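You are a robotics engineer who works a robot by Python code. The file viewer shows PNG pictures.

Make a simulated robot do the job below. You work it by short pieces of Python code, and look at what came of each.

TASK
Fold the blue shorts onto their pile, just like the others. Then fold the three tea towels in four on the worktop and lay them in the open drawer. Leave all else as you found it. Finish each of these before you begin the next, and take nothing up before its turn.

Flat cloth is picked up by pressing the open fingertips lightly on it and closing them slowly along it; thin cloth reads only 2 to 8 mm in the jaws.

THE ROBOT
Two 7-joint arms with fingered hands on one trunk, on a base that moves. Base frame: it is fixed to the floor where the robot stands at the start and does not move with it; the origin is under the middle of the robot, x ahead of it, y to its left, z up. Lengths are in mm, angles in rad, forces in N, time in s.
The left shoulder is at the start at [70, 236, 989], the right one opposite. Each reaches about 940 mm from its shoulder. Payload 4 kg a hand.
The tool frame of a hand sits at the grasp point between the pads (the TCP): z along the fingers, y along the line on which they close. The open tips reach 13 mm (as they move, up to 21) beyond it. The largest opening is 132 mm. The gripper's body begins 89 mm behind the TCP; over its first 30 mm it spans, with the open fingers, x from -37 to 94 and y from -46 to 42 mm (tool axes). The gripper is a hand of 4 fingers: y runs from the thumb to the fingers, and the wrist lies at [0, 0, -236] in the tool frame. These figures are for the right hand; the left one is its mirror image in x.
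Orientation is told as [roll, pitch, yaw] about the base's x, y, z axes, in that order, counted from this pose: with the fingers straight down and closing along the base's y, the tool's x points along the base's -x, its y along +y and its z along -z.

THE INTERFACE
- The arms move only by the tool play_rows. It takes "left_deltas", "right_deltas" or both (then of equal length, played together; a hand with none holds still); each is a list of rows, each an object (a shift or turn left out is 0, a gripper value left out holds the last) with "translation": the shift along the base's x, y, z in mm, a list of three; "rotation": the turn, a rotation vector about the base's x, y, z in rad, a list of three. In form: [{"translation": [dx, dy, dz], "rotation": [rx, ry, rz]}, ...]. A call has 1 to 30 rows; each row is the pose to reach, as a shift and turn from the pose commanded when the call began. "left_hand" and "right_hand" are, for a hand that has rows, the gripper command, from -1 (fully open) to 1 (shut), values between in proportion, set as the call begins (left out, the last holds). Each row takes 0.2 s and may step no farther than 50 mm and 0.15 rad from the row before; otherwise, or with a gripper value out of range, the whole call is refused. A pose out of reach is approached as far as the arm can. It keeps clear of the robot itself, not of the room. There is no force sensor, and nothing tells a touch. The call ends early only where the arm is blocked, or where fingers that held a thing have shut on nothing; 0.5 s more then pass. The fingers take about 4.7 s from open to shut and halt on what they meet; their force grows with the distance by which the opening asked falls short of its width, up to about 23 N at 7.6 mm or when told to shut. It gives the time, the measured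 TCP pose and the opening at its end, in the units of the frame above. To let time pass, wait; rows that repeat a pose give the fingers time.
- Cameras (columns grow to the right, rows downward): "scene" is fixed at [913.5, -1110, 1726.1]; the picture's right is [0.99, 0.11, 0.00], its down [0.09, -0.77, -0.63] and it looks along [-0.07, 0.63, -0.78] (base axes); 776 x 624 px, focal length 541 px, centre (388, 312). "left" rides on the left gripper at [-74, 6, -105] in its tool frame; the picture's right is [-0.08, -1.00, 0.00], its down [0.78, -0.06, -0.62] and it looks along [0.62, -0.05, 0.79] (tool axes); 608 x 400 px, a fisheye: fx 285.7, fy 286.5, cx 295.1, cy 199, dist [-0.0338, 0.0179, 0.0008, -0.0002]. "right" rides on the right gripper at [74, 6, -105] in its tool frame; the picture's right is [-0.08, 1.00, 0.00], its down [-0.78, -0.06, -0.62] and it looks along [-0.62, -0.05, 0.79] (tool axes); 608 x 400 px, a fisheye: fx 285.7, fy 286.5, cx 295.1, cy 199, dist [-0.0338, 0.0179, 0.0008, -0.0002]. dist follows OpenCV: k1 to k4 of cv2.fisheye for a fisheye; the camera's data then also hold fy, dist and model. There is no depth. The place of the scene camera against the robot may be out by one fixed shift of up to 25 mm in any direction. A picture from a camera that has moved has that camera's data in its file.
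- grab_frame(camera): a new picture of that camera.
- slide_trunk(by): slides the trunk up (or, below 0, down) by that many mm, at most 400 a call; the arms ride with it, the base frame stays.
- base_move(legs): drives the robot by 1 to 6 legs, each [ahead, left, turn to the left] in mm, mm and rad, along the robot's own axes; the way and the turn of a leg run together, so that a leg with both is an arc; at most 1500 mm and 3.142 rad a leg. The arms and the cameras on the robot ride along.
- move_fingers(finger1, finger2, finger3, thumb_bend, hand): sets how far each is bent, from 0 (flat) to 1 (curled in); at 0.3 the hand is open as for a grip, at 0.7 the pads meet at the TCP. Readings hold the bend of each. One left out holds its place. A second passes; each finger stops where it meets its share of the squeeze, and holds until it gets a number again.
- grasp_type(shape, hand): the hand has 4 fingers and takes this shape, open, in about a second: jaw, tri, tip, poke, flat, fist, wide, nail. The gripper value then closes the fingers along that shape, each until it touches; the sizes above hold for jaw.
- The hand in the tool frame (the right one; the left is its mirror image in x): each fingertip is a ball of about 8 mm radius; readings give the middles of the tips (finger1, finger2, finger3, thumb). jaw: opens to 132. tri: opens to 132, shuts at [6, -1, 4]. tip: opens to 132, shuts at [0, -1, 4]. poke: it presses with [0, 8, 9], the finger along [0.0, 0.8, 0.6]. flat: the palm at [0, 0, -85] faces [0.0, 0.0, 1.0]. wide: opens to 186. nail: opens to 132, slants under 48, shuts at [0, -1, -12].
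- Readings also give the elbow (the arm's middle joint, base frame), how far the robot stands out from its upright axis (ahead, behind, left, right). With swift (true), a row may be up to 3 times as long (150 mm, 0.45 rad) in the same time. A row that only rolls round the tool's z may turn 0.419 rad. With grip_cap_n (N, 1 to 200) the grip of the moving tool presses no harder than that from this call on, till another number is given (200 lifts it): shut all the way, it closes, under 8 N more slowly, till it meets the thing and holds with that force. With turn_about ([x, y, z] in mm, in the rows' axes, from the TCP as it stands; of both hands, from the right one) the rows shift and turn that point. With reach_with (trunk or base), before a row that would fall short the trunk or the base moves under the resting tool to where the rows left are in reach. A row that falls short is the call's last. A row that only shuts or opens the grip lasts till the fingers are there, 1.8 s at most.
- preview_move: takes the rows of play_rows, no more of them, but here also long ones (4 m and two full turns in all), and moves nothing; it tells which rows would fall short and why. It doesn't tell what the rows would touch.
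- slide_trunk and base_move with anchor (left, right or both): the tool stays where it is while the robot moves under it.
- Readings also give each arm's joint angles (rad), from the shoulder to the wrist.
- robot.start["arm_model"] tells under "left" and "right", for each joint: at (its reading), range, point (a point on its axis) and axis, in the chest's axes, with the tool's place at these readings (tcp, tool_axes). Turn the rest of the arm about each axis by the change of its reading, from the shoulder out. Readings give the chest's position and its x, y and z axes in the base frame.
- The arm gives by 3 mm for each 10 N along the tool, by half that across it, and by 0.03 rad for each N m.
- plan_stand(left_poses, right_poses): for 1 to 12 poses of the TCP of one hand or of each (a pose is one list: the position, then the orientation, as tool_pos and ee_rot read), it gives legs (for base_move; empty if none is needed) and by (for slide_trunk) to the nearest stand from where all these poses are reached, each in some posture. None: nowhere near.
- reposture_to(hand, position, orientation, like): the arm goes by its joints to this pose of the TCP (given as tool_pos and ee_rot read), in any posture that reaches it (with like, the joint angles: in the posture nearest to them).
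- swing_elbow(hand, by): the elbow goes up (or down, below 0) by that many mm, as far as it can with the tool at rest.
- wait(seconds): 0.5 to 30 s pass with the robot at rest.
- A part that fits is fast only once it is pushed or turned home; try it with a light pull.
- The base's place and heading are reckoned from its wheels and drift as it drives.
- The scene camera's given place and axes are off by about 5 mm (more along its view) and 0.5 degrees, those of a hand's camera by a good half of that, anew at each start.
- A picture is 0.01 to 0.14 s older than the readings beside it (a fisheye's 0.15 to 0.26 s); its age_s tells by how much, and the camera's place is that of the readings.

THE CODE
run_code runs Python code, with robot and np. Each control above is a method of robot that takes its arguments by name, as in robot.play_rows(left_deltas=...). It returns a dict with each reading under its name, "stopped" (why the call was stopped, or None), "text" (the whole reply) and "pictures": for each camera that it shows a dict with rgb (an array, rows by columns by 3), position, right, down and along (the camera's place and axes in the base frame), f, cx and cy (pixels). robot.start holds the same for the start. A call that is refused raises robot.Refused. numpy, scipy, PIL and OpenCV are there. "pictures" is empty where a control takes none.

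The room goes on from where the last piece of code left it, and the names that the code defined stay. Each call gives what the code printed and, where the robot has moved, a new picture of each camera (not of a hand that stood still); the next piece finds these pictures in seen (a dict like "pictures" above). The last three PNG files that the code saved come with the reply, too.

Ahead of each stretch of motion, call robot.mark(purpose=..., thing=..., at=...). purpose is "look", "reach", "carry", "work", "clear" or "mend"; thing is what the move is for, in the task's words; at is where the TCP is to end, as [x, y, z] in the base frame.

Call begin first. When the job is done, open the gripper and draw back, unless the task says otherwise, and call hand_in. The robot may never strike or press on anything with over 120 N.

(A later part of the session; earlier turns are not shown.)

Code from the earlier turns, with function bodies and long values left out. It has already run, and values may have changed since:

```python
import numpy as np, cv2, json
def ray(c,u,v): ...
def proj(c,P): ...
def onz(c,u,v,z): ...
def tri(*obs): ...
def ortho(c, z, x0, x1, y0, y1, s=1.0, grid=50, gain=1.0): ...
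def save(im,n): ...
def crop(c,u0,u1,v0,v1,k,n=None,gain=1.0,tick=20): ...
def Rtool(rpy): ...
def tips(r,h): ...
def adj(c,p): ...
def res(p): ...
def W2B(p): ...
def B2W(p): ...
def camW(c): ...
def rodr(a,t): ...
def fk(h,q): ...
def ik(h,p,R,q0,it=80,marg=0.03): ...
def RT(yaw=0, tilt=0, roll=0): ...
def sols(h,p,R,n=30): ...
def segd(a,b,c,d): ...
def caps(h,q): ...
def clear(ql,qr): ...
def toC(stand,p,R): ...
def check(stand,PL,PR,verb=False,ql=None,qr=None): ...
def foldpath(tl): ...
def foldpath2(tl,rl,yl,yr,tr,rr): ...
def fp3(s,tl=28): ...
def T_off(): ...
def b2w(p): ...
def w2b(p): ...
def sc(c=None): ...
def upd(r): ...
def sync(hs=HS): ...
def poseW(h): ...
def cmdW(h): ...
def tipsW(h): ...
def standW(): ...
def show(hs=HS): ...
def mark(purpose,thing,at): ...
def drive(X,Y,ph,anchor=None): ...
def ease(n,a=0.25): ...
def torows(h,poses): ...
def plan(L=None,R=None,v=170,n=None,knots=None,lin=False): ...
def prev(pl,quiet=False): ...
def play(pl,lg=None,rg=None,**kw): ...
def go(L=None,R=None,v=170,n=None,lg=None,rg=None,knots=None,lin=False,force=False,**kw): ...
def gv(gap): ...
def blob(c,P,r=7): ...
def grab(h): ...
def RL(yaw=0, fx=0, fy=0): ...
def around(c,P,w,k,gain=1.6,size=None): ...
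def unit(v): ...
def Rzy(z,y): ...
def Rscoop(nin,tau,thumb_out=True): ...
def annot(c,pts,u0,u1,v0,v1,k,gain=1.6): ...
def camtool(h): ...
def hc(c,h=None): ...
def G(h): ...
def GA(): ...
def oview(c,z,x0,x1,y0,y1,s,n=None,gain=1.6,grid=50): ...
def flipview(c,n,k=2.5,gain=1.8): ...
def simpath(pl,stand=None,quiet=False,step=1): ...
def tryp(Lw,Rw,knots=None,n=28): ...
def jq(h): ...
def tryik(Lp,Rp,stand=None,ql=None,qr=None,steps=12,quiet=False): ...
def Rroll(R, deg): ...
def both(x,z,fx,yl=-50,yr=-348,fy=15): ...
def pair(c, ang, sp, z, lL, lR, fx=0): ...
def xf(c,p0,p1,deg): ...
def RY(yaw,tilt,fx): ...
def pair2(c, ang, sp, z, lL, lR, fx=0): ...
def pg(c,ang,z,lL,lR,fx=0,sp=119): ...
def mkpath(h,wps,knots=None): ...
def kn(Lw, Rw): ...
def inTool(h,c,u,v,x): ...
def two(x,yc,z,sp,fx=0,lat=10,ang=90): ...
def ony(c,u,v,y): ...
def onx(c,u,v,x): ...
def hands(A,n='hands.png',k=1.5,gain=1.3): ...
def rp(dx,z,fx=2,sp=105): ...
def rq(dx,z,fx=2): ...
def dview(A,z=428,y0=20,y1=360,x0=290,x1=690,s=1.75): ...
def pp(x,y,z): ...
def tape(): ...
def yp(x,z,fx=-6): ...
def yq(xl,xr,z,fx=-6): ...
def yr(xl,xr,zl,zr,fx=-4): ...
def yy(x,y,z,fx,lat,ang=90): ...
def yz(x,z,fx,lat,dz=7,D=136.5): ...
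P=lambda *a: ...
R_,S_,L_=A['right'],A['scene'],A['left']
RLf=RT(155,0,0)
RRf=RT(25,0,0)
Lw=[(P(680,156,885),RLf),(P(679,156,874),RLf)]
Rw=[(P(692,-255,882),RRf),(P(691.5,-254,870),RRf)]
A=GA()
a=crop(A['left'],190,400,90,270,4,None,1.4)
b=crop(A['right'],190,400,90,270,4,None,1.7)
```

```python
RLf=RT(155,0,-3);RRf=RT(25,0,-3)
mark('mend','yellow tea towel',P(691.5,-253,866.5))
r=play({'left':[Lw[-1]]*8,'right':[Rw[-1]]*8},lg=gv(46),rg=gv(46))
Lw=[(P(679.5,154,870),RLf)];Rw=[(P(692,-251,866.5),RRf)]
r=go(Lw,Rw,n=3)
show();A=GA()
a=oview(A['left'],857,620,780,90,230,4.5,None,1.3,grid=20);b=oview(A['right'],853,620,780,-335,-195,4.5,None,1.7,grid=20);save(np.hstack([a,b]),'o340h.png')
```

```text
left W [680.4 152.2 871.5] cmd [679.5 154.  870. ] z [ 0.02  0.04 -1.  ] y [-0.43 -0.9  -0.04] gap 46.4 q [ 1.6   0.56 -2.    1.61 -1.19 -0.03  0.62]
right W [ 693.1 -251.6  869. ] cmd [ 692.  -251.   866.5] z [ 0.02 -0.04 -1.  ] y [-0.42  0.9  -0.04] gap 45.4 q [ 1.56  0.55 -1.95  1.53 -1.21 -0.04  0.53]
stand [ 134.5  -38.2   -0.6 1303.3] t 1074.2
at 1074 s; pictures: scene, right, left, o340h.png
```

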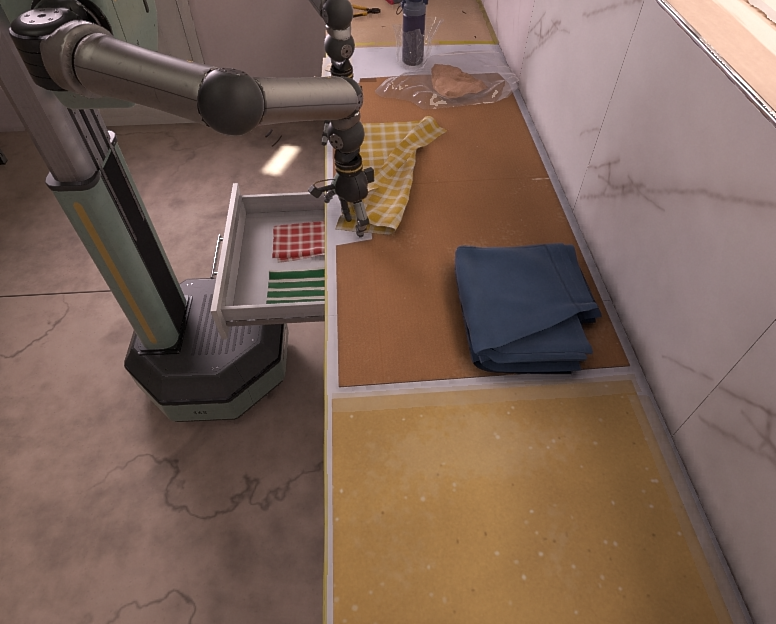

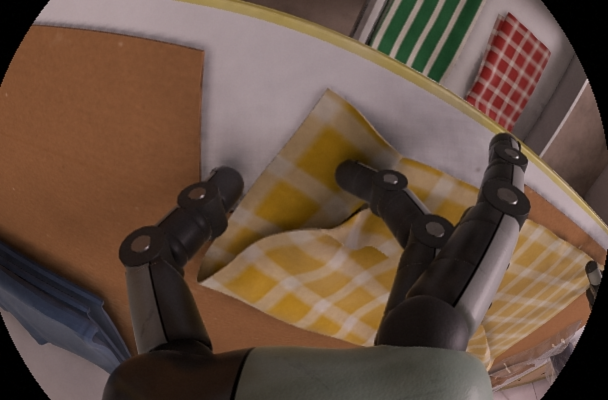

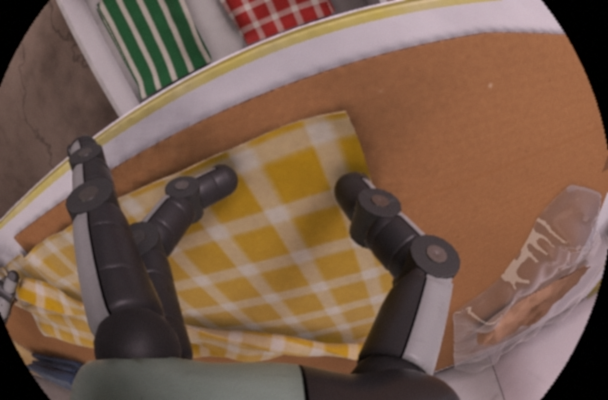

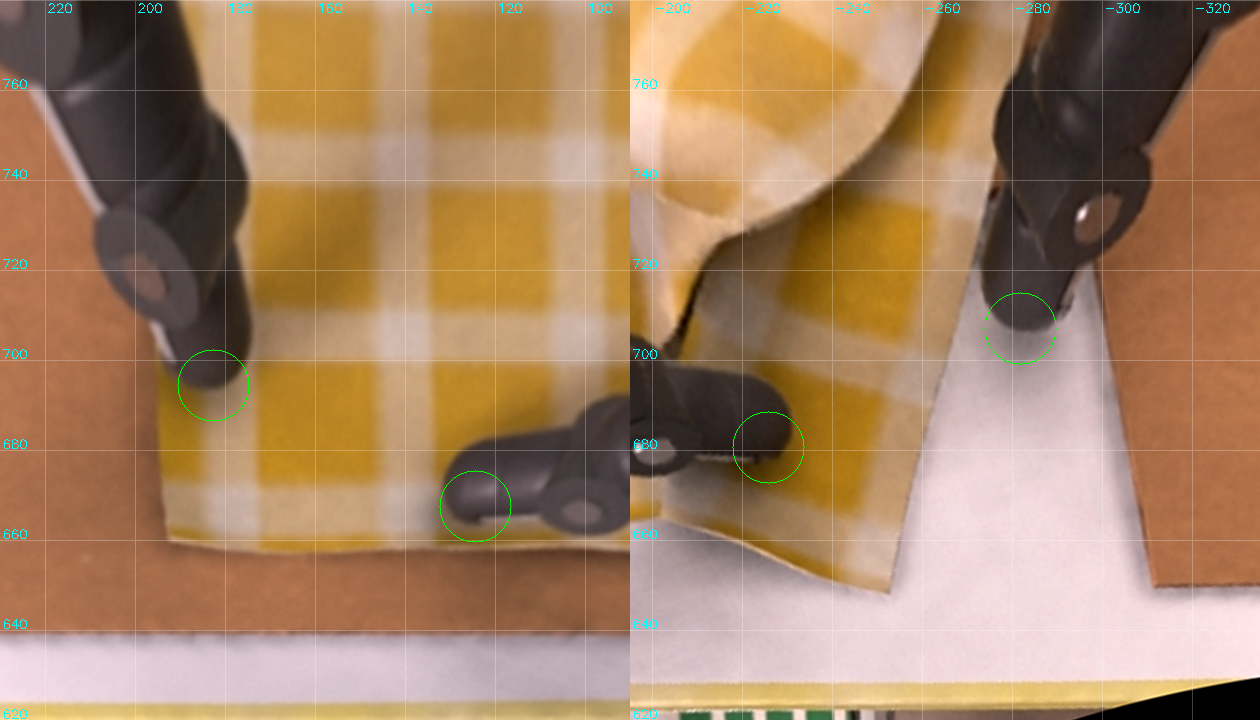

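```python
r=play({'left':[Lw[-1]]*10,'right':[(Rw[-1][0]+P(0,0,0.7),RRf)]*10},lg=1,rg=1)
show();A=GA();a=crop(A['left'],190,400,90,270,4,None,1.4);b=crop(A['right'],190,400,90,270,4,None,1.7);save(np.hstack([a,b]),'c341.png')
```

```text
left W [680.8 151.7 871.8] cmd [679.5 154.  870. ] z [ 0.02  0.04 -1.  ] y [-0.43 -0.9  -0.04] gap 0.0 q [ 1.6   0.56 -1.99  1.61 -1.19 -0.03  0.62]
right W [ 693.2 -251.7  868.3] cmd [ 692.  -251.   867.2] z [ 0.02 -0.04 -1.  ] y [-0.42  0.9  -0.05] gap 0.0 q [ 1.56  0.55 -1.95  1.53 -1.21 -0.04  0.54]
stand [ 134.5  -38.1   -0.6 1303.2] t 1081.2
at 1083 s; pictures: scene, right, left, c341.png
```

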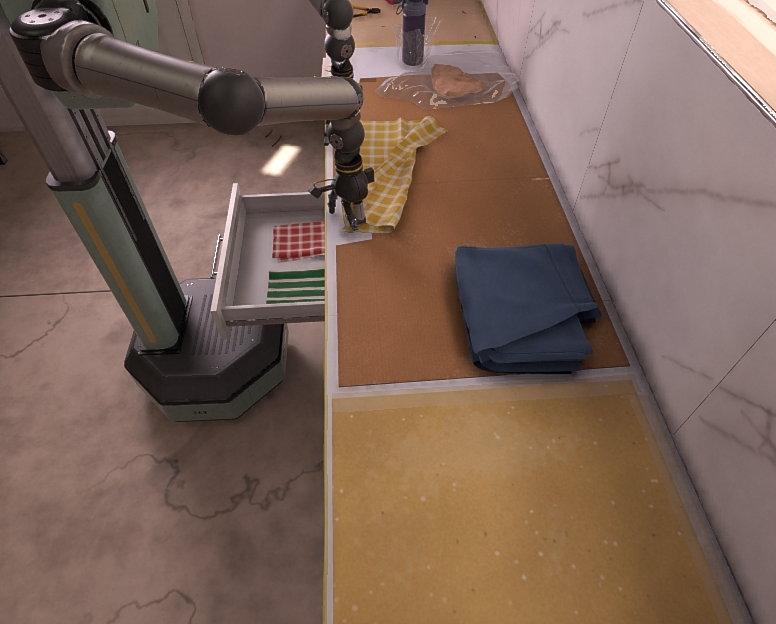

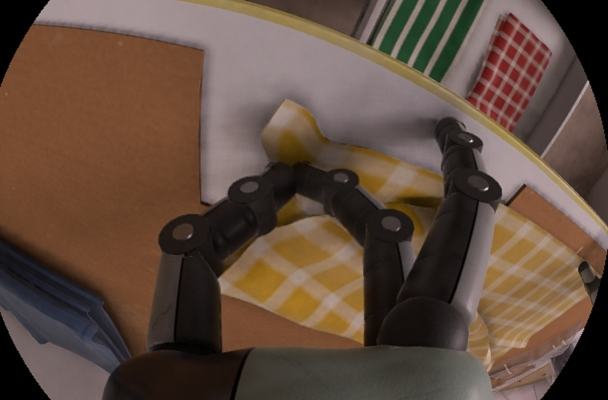

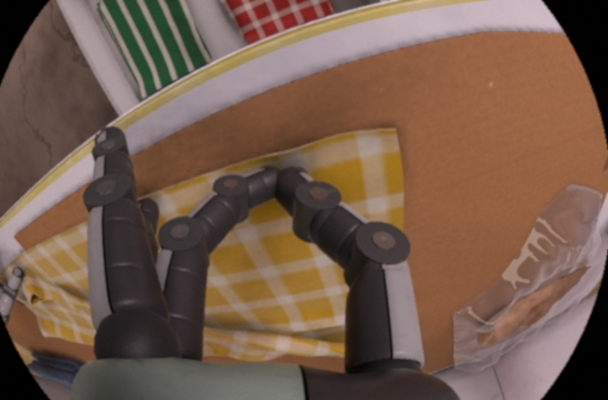

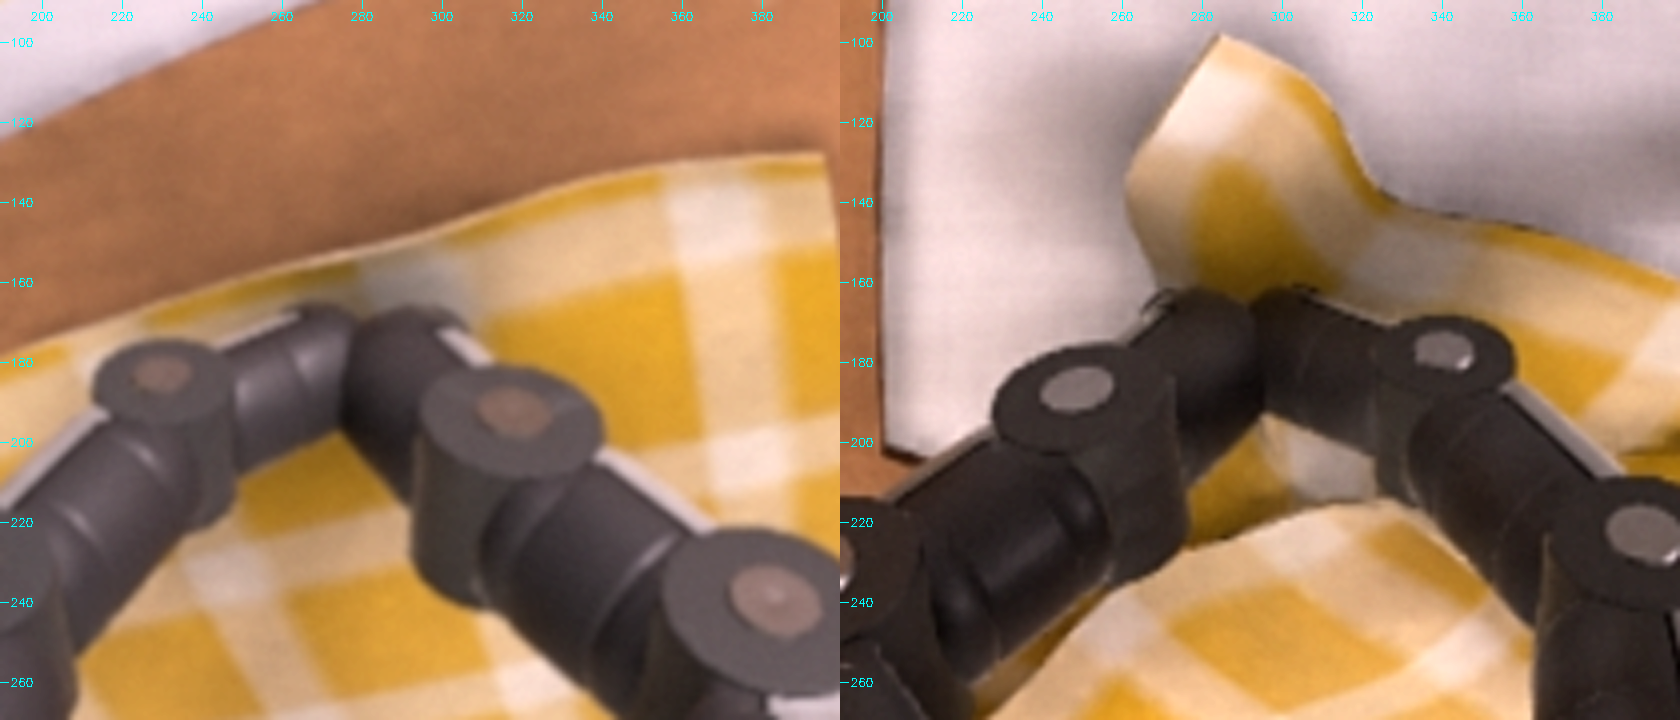

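```python
cB=onz(A['left'],396,128,857);print(cB.round(1),onz(A['left'],230,164,857).round(1))
RLf=RT(155,0,-1)
cen=cB+P(21,-40,0)
mark('mend','yellow tea towel',P(cen[0],cen[1],869))
Lw=[(P(680,155,884),RLf),(P(cen[0]-2,cen[1]-3,886),RLf),(P(cen[0]-1.5,cen[1]+2,884),RLf)]
Rw=[(P(692,-251,880),RRf),(P(692,-252,892),RT(25,0,0)),(P(692,-253,902),RT(25,0,3))]
r=go(Lw,Rw,n=4,knots=[0.4,0.75,1])
r=play({'left':[Lw[-1]]*8},lg=gv(54))
show();A=GA();print(tipsW('left').round(1))
a=oview(A['left'],857,620,780,110,250,4.5,None,1.3,grid=20);b=crop(A['right'],190,400,90,270,4,None,1.7);save(np.hstack([a,b]),'o342h.png')
```

```text
[677.5 214.  857. ] [666.4 131.  857. ]
left W [698.6 174.5 883.8] cmd [697. 176. 884.] z [ 0.    0.02 -1.  ] y [-0.43 -0.9  -0.02] gap 54.0 q [ 1.62  0.6  -1.99  1.56 -1.19  0.03  0.53]
right W [ 693.5 -254.4  901.5] cmd [ 692. -253.  902.] z [-0.02  0.05 -1.  ] y [-0.42  0.9   0.05] gap 0.0 q [ 1.6   0.62 -1.9   1.55 -1.23  0.07  0.48]
stand [ 134.5  -38.1   -0.6 1303.2] t 1088.1
[[634.6  91.1 894.1]
 [683.7 142.3 877.8]
 [675.6  71.3 893.7]
 [714.5 208.2 881.7]]
at 1088 s; pictures: scene, right, left, o342h.png
```

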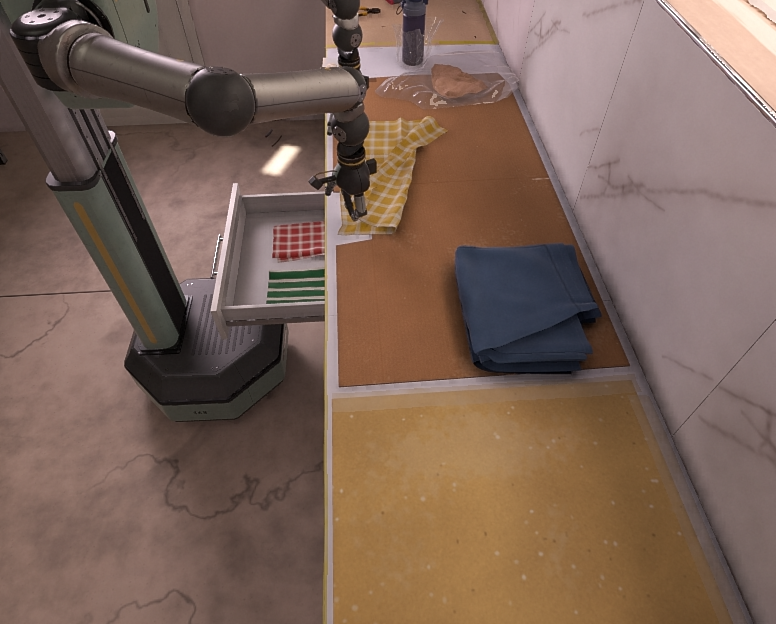

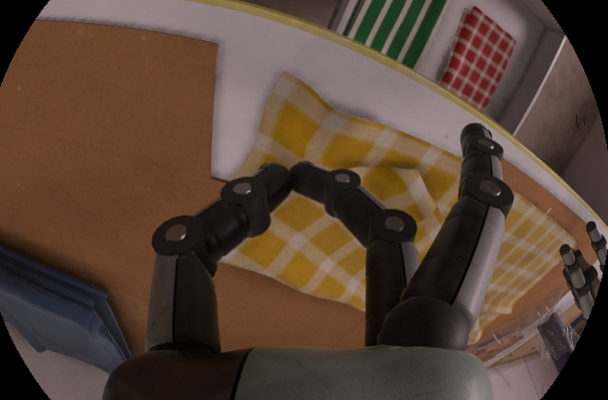

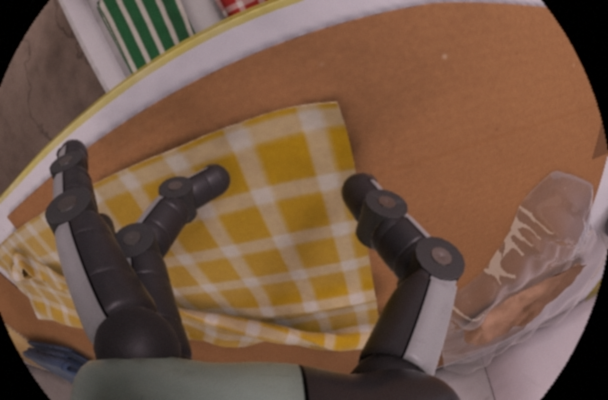

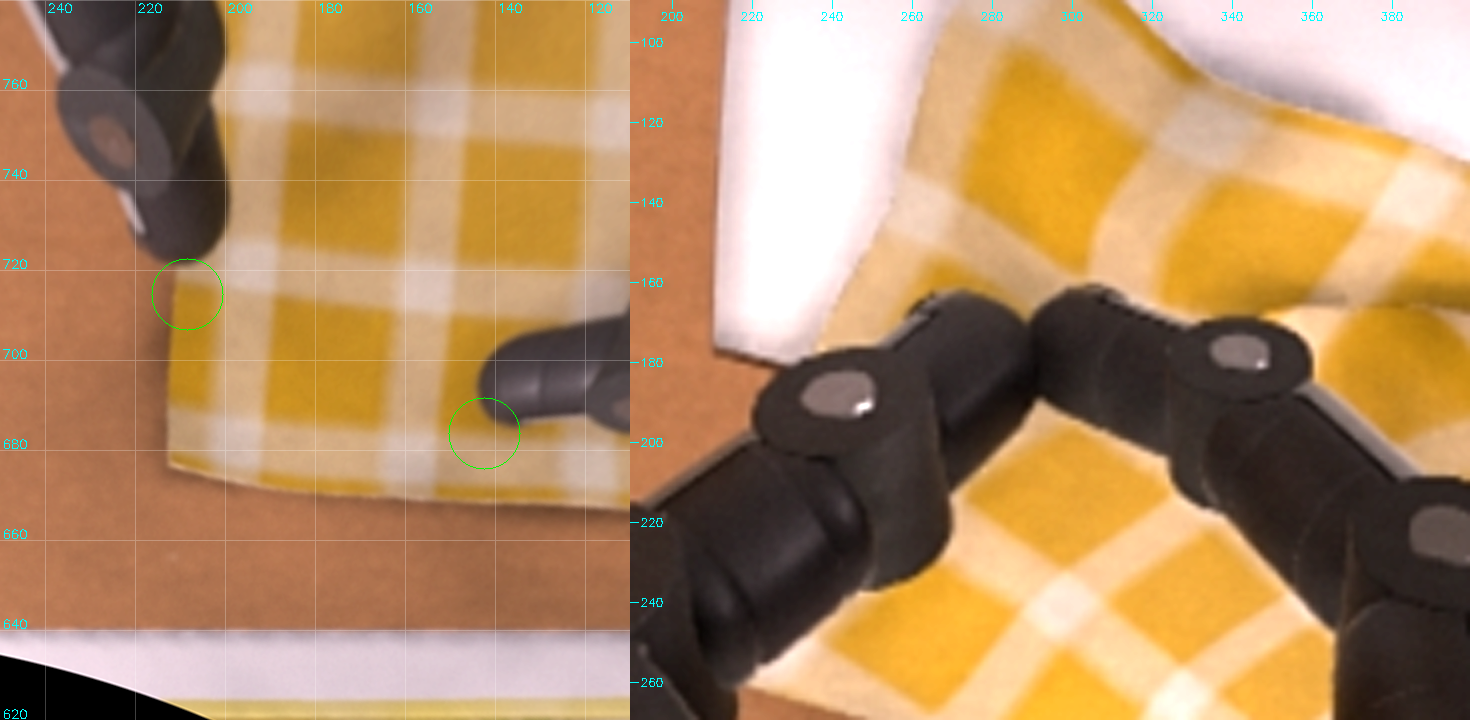

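```python
b=oview(A['right'],853,620,780,-335,-175,5,'o343.png',1.7,grid=20)
print(onz(A['right'],285,71,853).round(1))
```

```text
[ 654.  -270.8  853. ]
at 1088 s; pictures: o343.png
```

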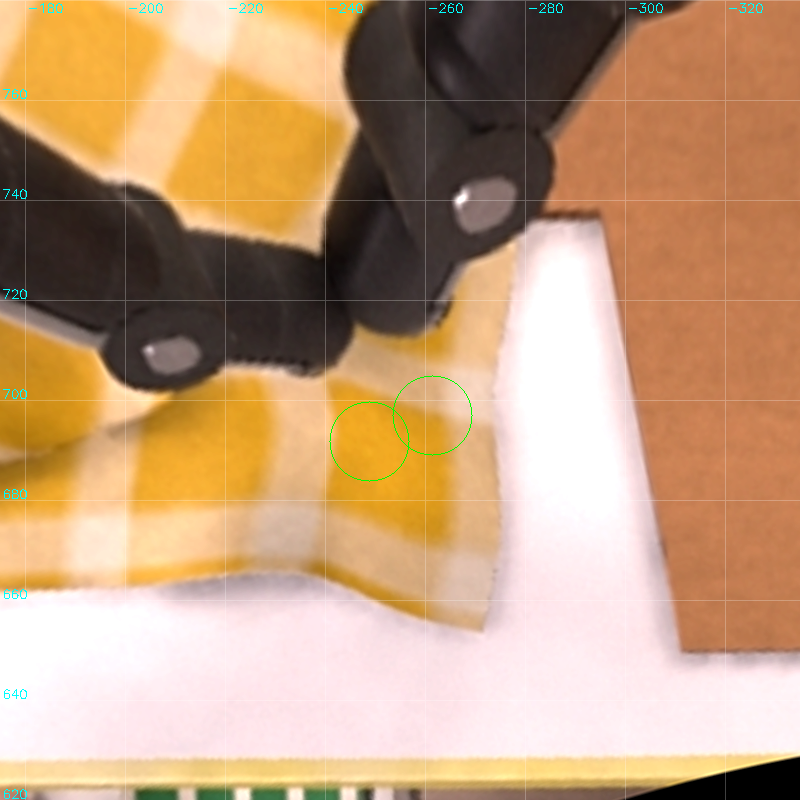

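```python
RLf=RT(160,0,1);RRf=RT(12,0,-1.5)
mark('mend','yellow tea towel',P(679,-232,866))
Lw=[(P(695,169,884),RLf),(P(693,167,882),RLf)];Rw=[(P(684,-238,896),RT(17,0,0)),(P(679,-231,884),RRf)]
r=go(Lw,Rw,n=8,knots=[0.5,1],rg=gv(50))
Lw=[(P(693,167,868),RLf)];Rw=[(P(679,-231,866),RRf)]
r=go(Lw,Rw,n=4)
show();A=GA();print(tipsW('left').round(1),tipsW('right').round(1))
a=oview(A['left'],857,620,780,100,240,4.5,None,1.3,grid=20);b=oview(A['right'],853,620,780,-305,-165,4.5,None,1.7,grid=20);save(np.hstack([a,b]),'o344h.png')
```

```text
left W [694.2 165.5 869.7] cmd [693. 167. 868.] z [-0.01 -0.02 -1.  ] y [-0.34 -0.94  0.02] gap 54.0 q [ 1.59  0.59 -2.    1.54 -1.15  0.04  0.61]
right W [ 679.8 -231.2  868.3] cmd [ 679. -231.  866.] z [ 0.01 -0.02 -1.  ] y [-0.21  0.98 -0.02] gap 51.0 q [ 1.53  0.54 -1.9   1.56 -1.23 -0.05  0.8 ]
stand [ 134.5  -38.1   -0.6 1303.5] t 1091.6
[[637.9  77.1 883.8]
 [682.1 131.8 865. ]
 [680.5  61.  883.5]
 [707.  200.4 866.2]] [[ 636.3 -135.9  878.5]
 [ 672.9 -200.   862.4]
 [ 681.1 -124.9  878.6]
 [ 687.8 -265.5  864.5]]
at 1092 s; pictures: scene, right, left, o344h.png
```

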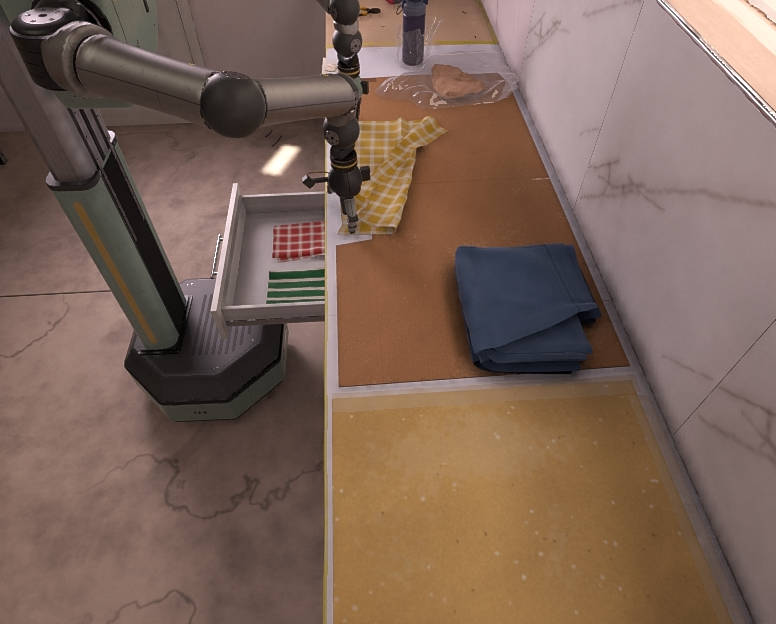

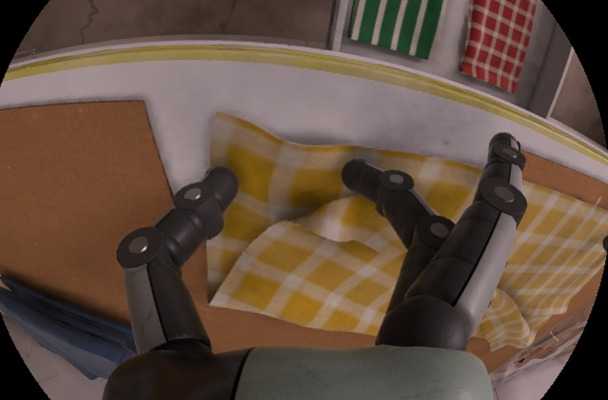

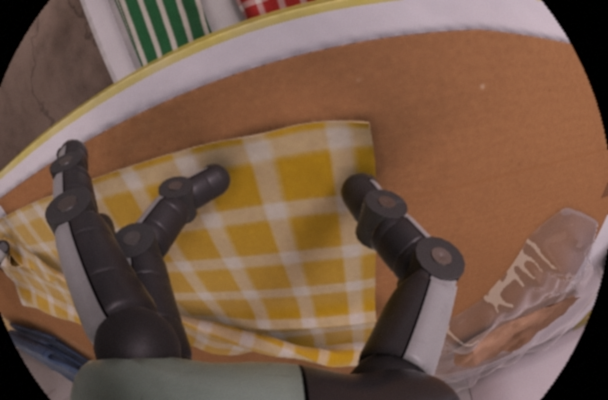

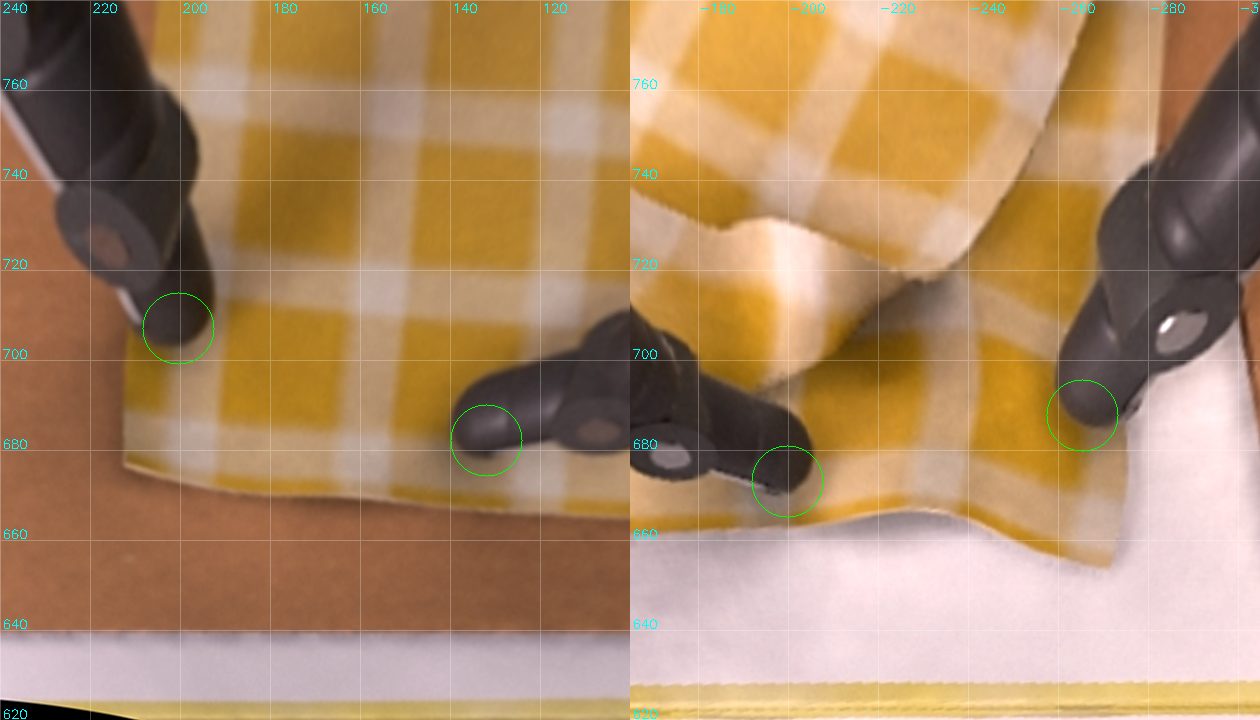

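```python
r=play({'left':[Lw[-1]]*11,'right':[Rw[-1]]*11},lg=1,rg=1)
show();A=GA();a=crop(A['left'],190,400,90,270,4,None,1.4);b=crop(A['right'],190,400,90,270,4,None,1.7);save(np.hstack([a,b]),'c345.png');print(tipsW('left').round(1),tipsW('right').round(1))
```

```text
left W [695.1 164.8 867.5] cmd [693. 167. 868.] z [-0.01 -0.02 -1.  ] y [-0.35 -0.94  0.02] gap 5.4 q [ 1.59  0.59 -2.    1.53 -1.15  0.04  0.61]
right W [ 679.8 -231.3  866.7] cmd [ 679. -231.  866.] z [ 0.01 -0.02 -1.  ] y [-0.21  0.98 -0.02] gap 9.7 q [ 1.53  0.54 -1.9   1.56 -1.23 -0.05  0.8 ]
stand [ 134.5  -38.1   -0.6 1303.3] t 1097.9
[[646.4  99.3 864.7]
 [691.2 151.8 865.1]
 [689.4  84.  864.4]
 [694.4 163.5 867.6]] [[ 641.2 -161.3  861. ]
 [ 675.5 -211.7  863.2]
 [ 685.5 -149.2  861.4]
 [ 679.2 -228.7  865.8]]
at 1098 s; pictures: scene, right, left, c345.png
```

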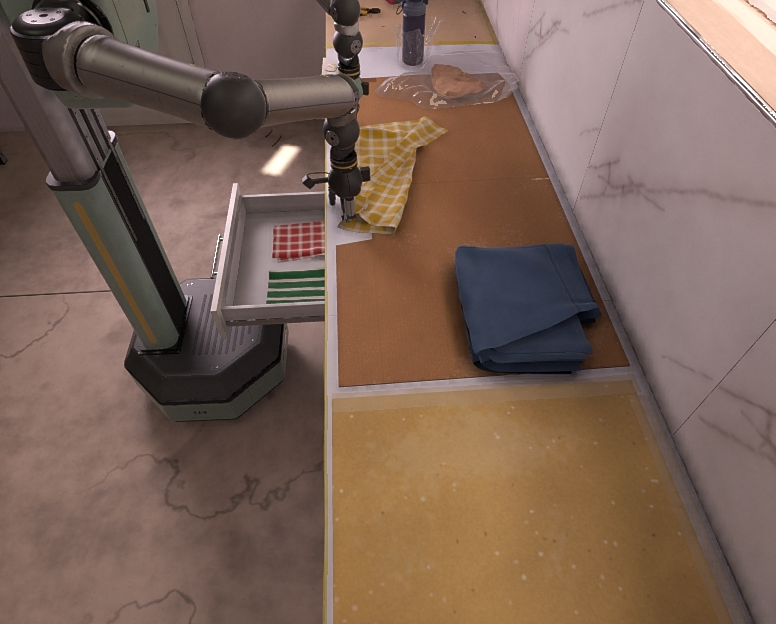

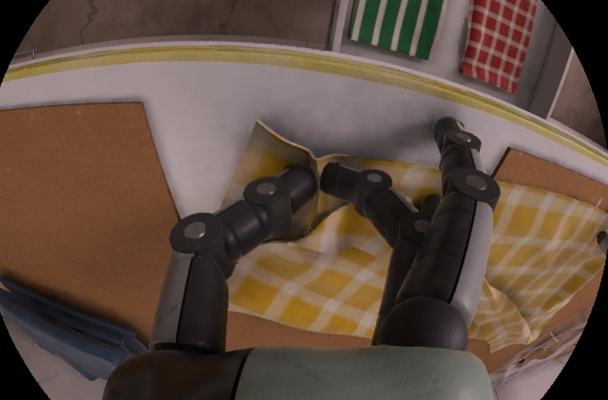

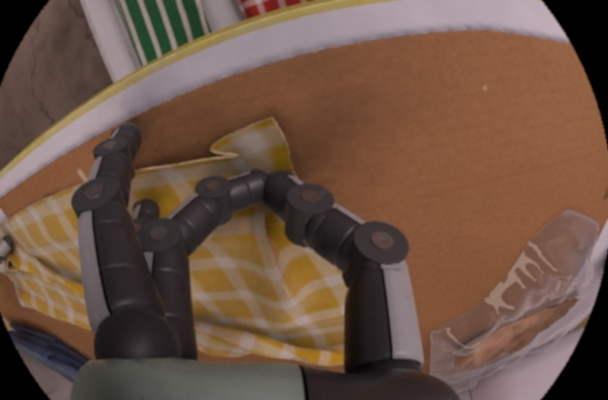

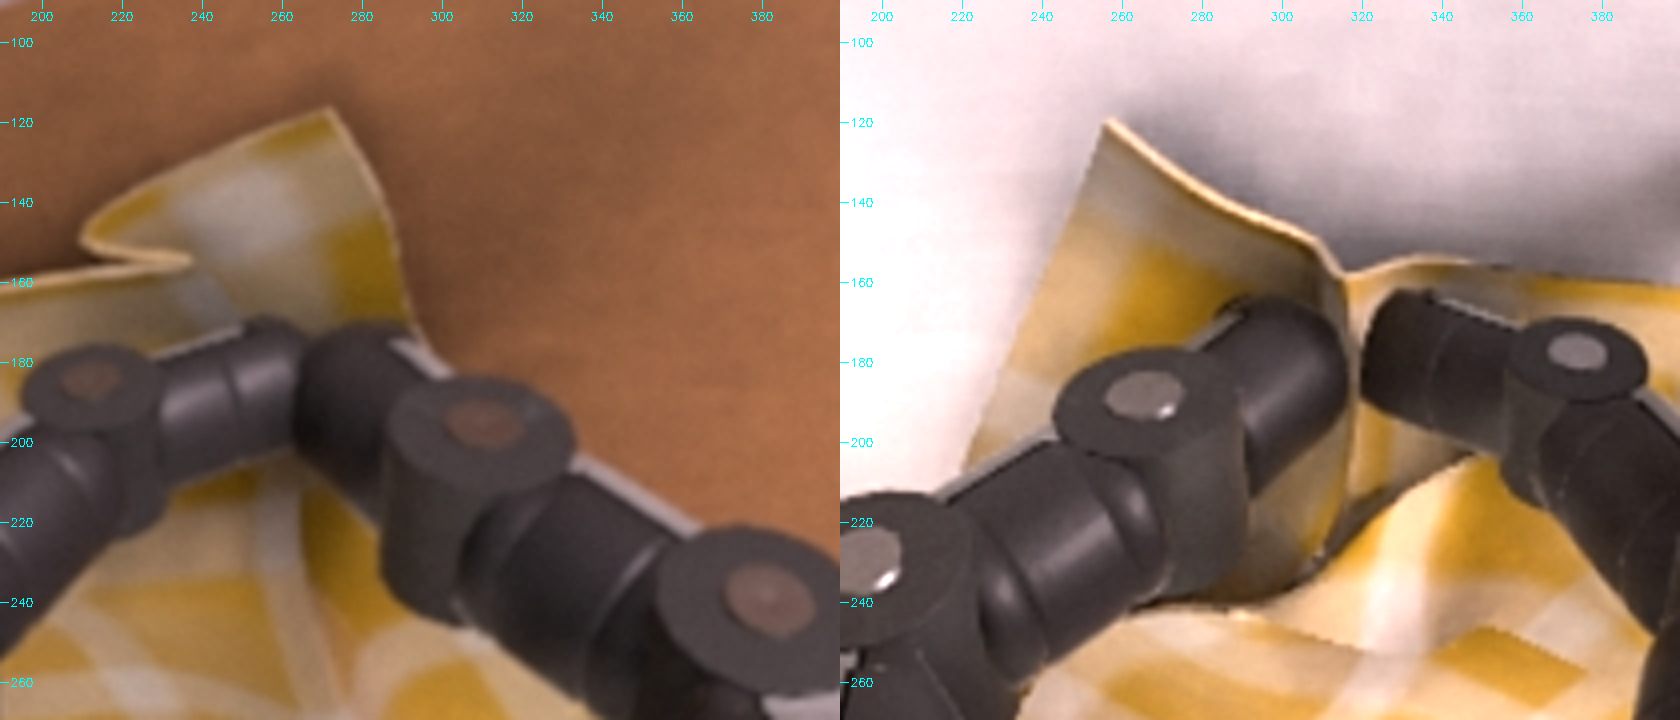

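```python
mark('mend','yellow tea towel',P(679,-233,903))
pl={'left':[(P(693,167,868+d),RLf) for d in (2,4,7,12,20,30,36)],'right':[(P(679,-231,866+d),RRf) for d in (2,4,7,12,20,30,36)]}
r=play(pl)
show();A=GA();a=crop(A['left'],170,400,70,270,3.6,None,1.4);b=crop(A['right'],170,400,70,270,3.6,None,1.7);save(np.hstack([a,b]),'c346.png')
```

```text
STOPPED stopped in row 6 (left hand): the held thing left the tool; the commanded pose is now the measured one
left W [694.9 165.5 894.7] cmd [694.9 165.5 894.7] z [-0.01 -0.02 -1.  ] y [-0.35 -0.94  0.02] gap 0.0 q [ 1.63  0.61 -1.97  1.57 -1.2   0.06  0.62]
right W [ 680.2 -232.3  892.9] cmd [ 680.2 -232.3  892.9] z [ 0.01 -0.03 -1.  ] y [-0.21  0.98 -0.03] gap 8.9 q [ 1.57  0.56 -1.88  1.6  -1.28 -0.03  0.82]
stand [ 134.5  -38.1   -0.6 1303.2] t 1099.4
at 1099 s; pictures: scene, right, left, c346.png
```

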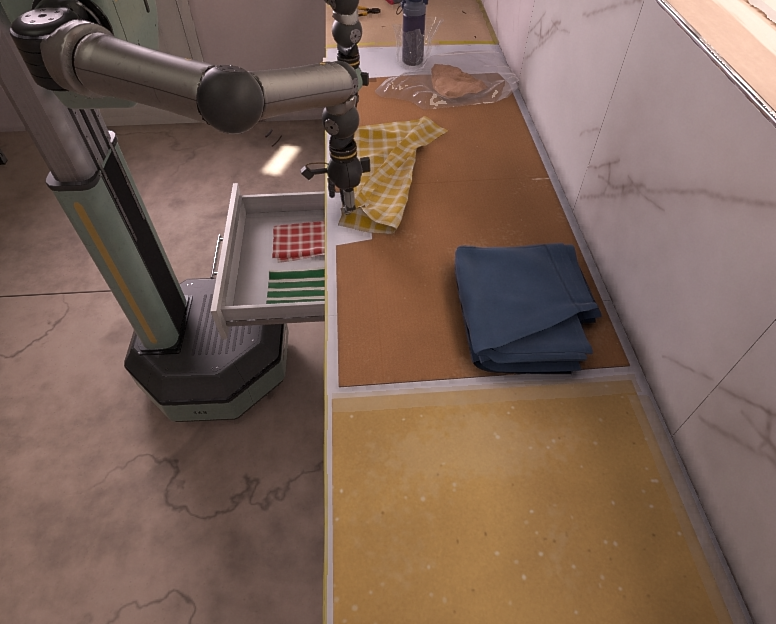

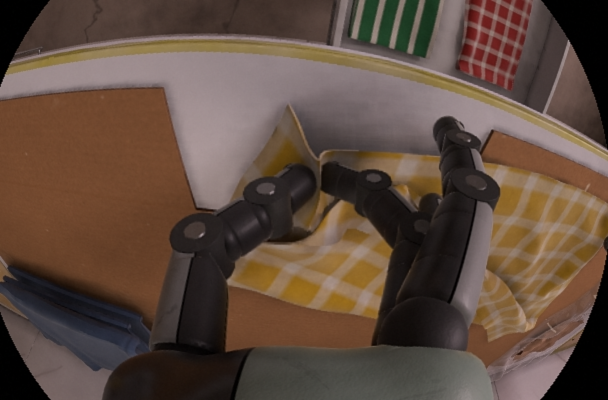

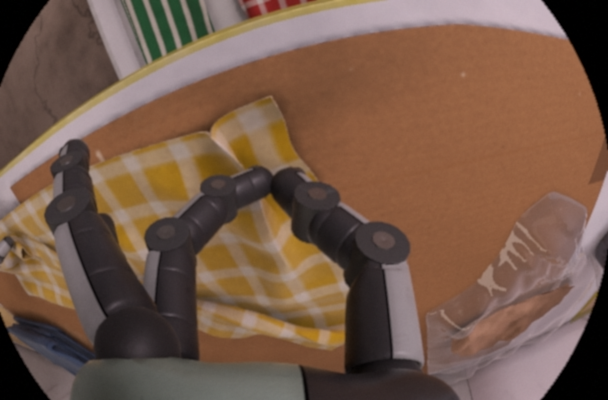

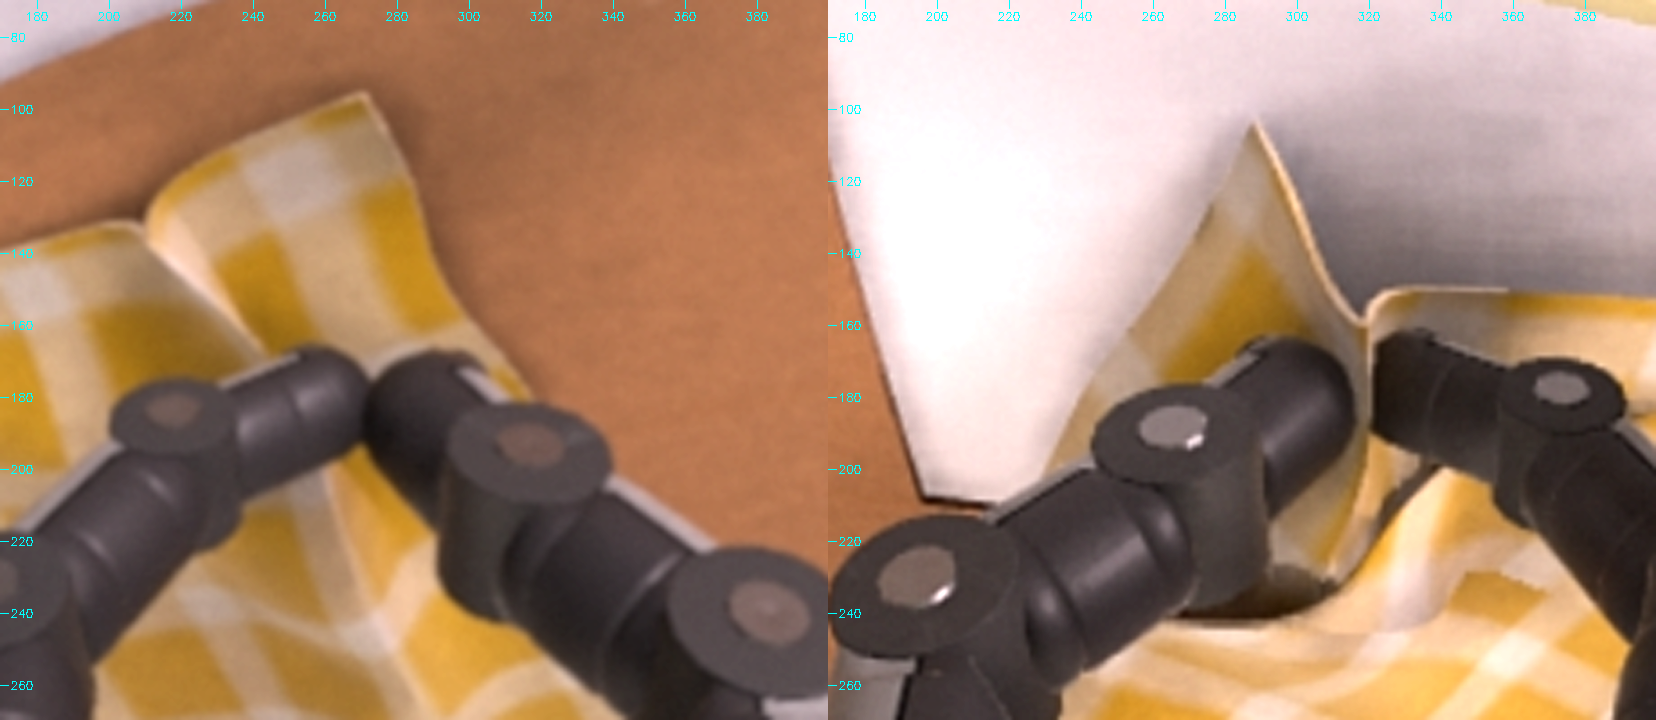

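```python
A3=A
r=play({'left':[(cmdW('left')[0],RLf)]*8},lg=gv(52))
A=GA();oview(A['left'],858,620,780,70,230,5.5,'o347.png',1.3,grid=20);crop(A['left'],170,400,70,270,4,'c347.png',1.4);crop(A['scene'],325,400,110,170,12,'c347s.png',1.3,tick=10);print(tipsW('left').round(1))
```

```text
[[639.1  78.  908.7]
 [683.7 133.5 890. ]
 [681.7  62.3 908.1]
 [707.7 199.3 889.9]]
at 1101 s; pictures: scene, left, o347.png, c347.png, c347s.png
```

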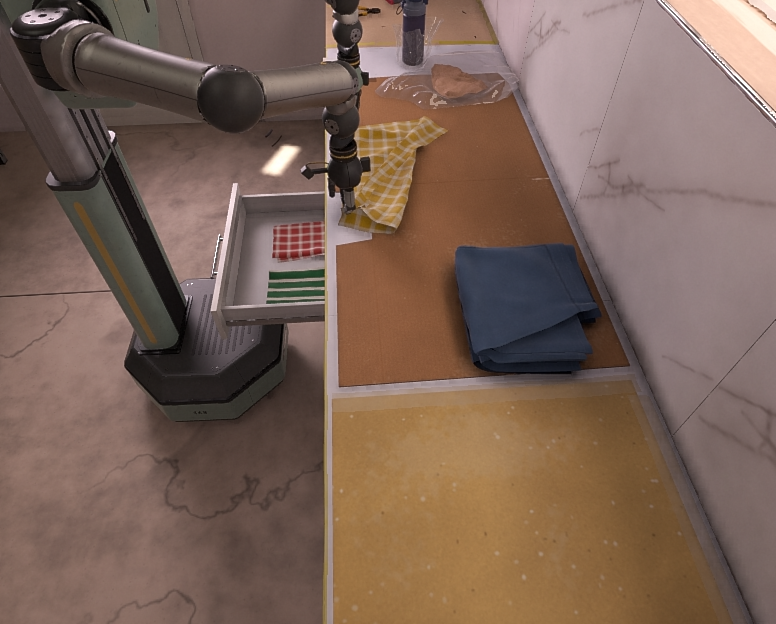

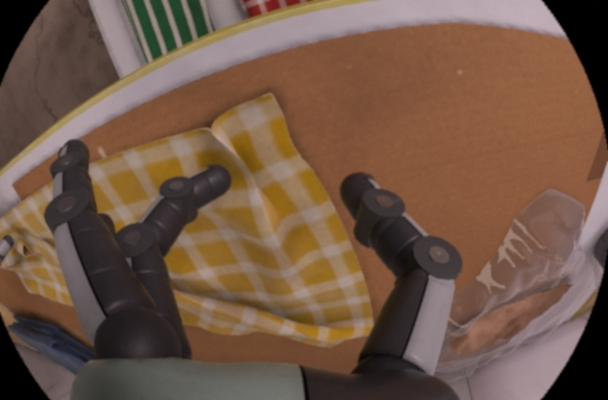

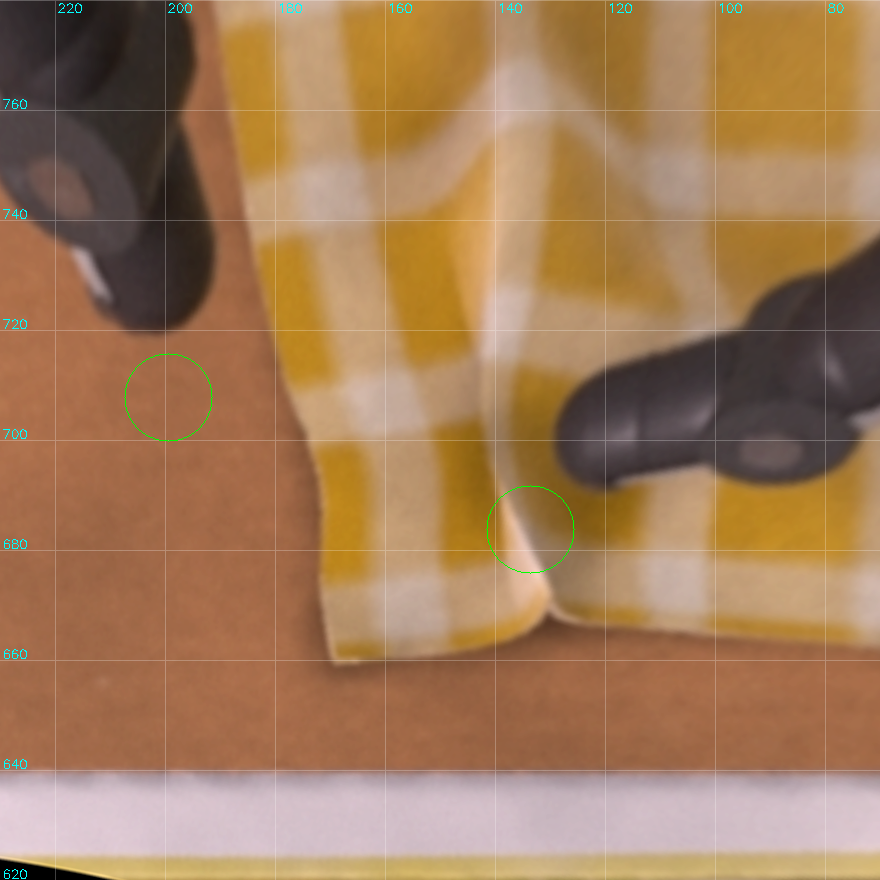

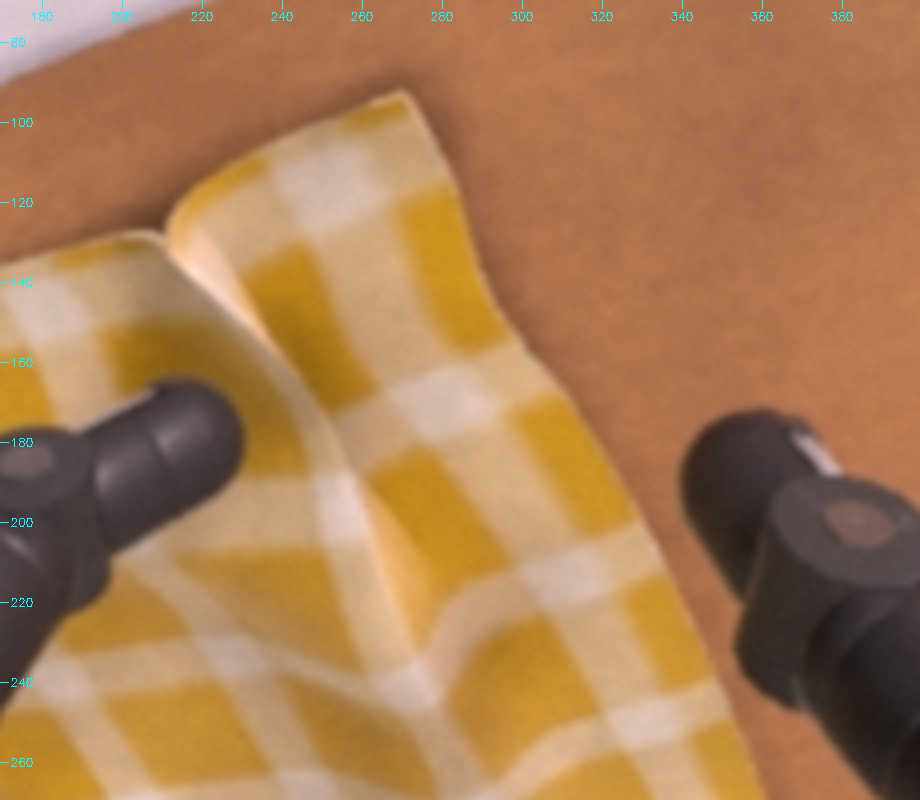

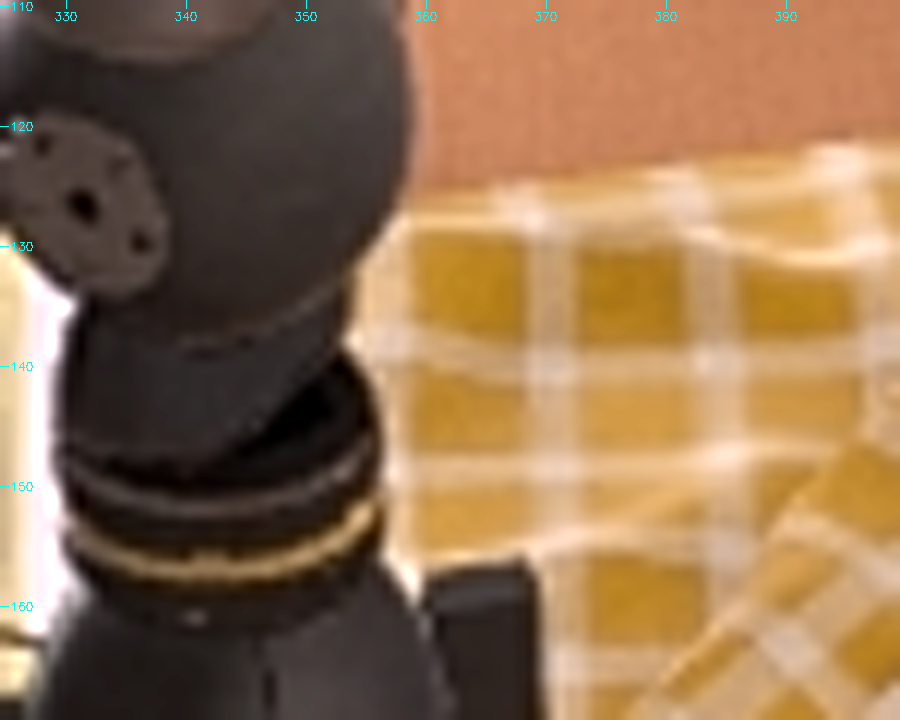

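```python
RLf=RT(172,0,1)
mark('mend','yellow tea towel',P(685,138,869.5))
r=go([(P(688,148,893),RT(167,0,1)),(P(685,138,886),RLf),(P(685,138,869.5),RLf)],None,n=8,lg=gv(40))
r=play({'left':[(P(685,138,869.5),RLf)]*9},lg=1)
show();A=GA();crop(A['left'],170,400,70,270,4,'c348.png',1.4);print(tipsW('left').round(1))
```

```text
left W [685.8 136.3 871.6] cmd [685.  138.  869.5] z [-0.   -0.02 -1.  ] y [-0.14 -0.99  0.02] gap 0.0 q [ 1.56  0.56 -1.93  1.57 -1.19 -0.    0.88]
right W [ 680.4 -232.1  893. ] cmd [ 680.2 -232.3  892.9] z [ 0.01 -0.03 -1.  ] y [-0.21  0.98 -0.03] gap 8.9 q [ 1.57  0.55 -1.88  1.6  -1.28 -0.03  0.82]
stand [ 134.5  -38.1   -0.6 1303.2] t 1107.0
[[651.7  62.4 869.5]
 [684.8 129.1 866.3]
 [697.1  55.5 869.6]
 [687.7 146.1 868.8]]
at 1107 s; pictures: scene, left, c348.png
```

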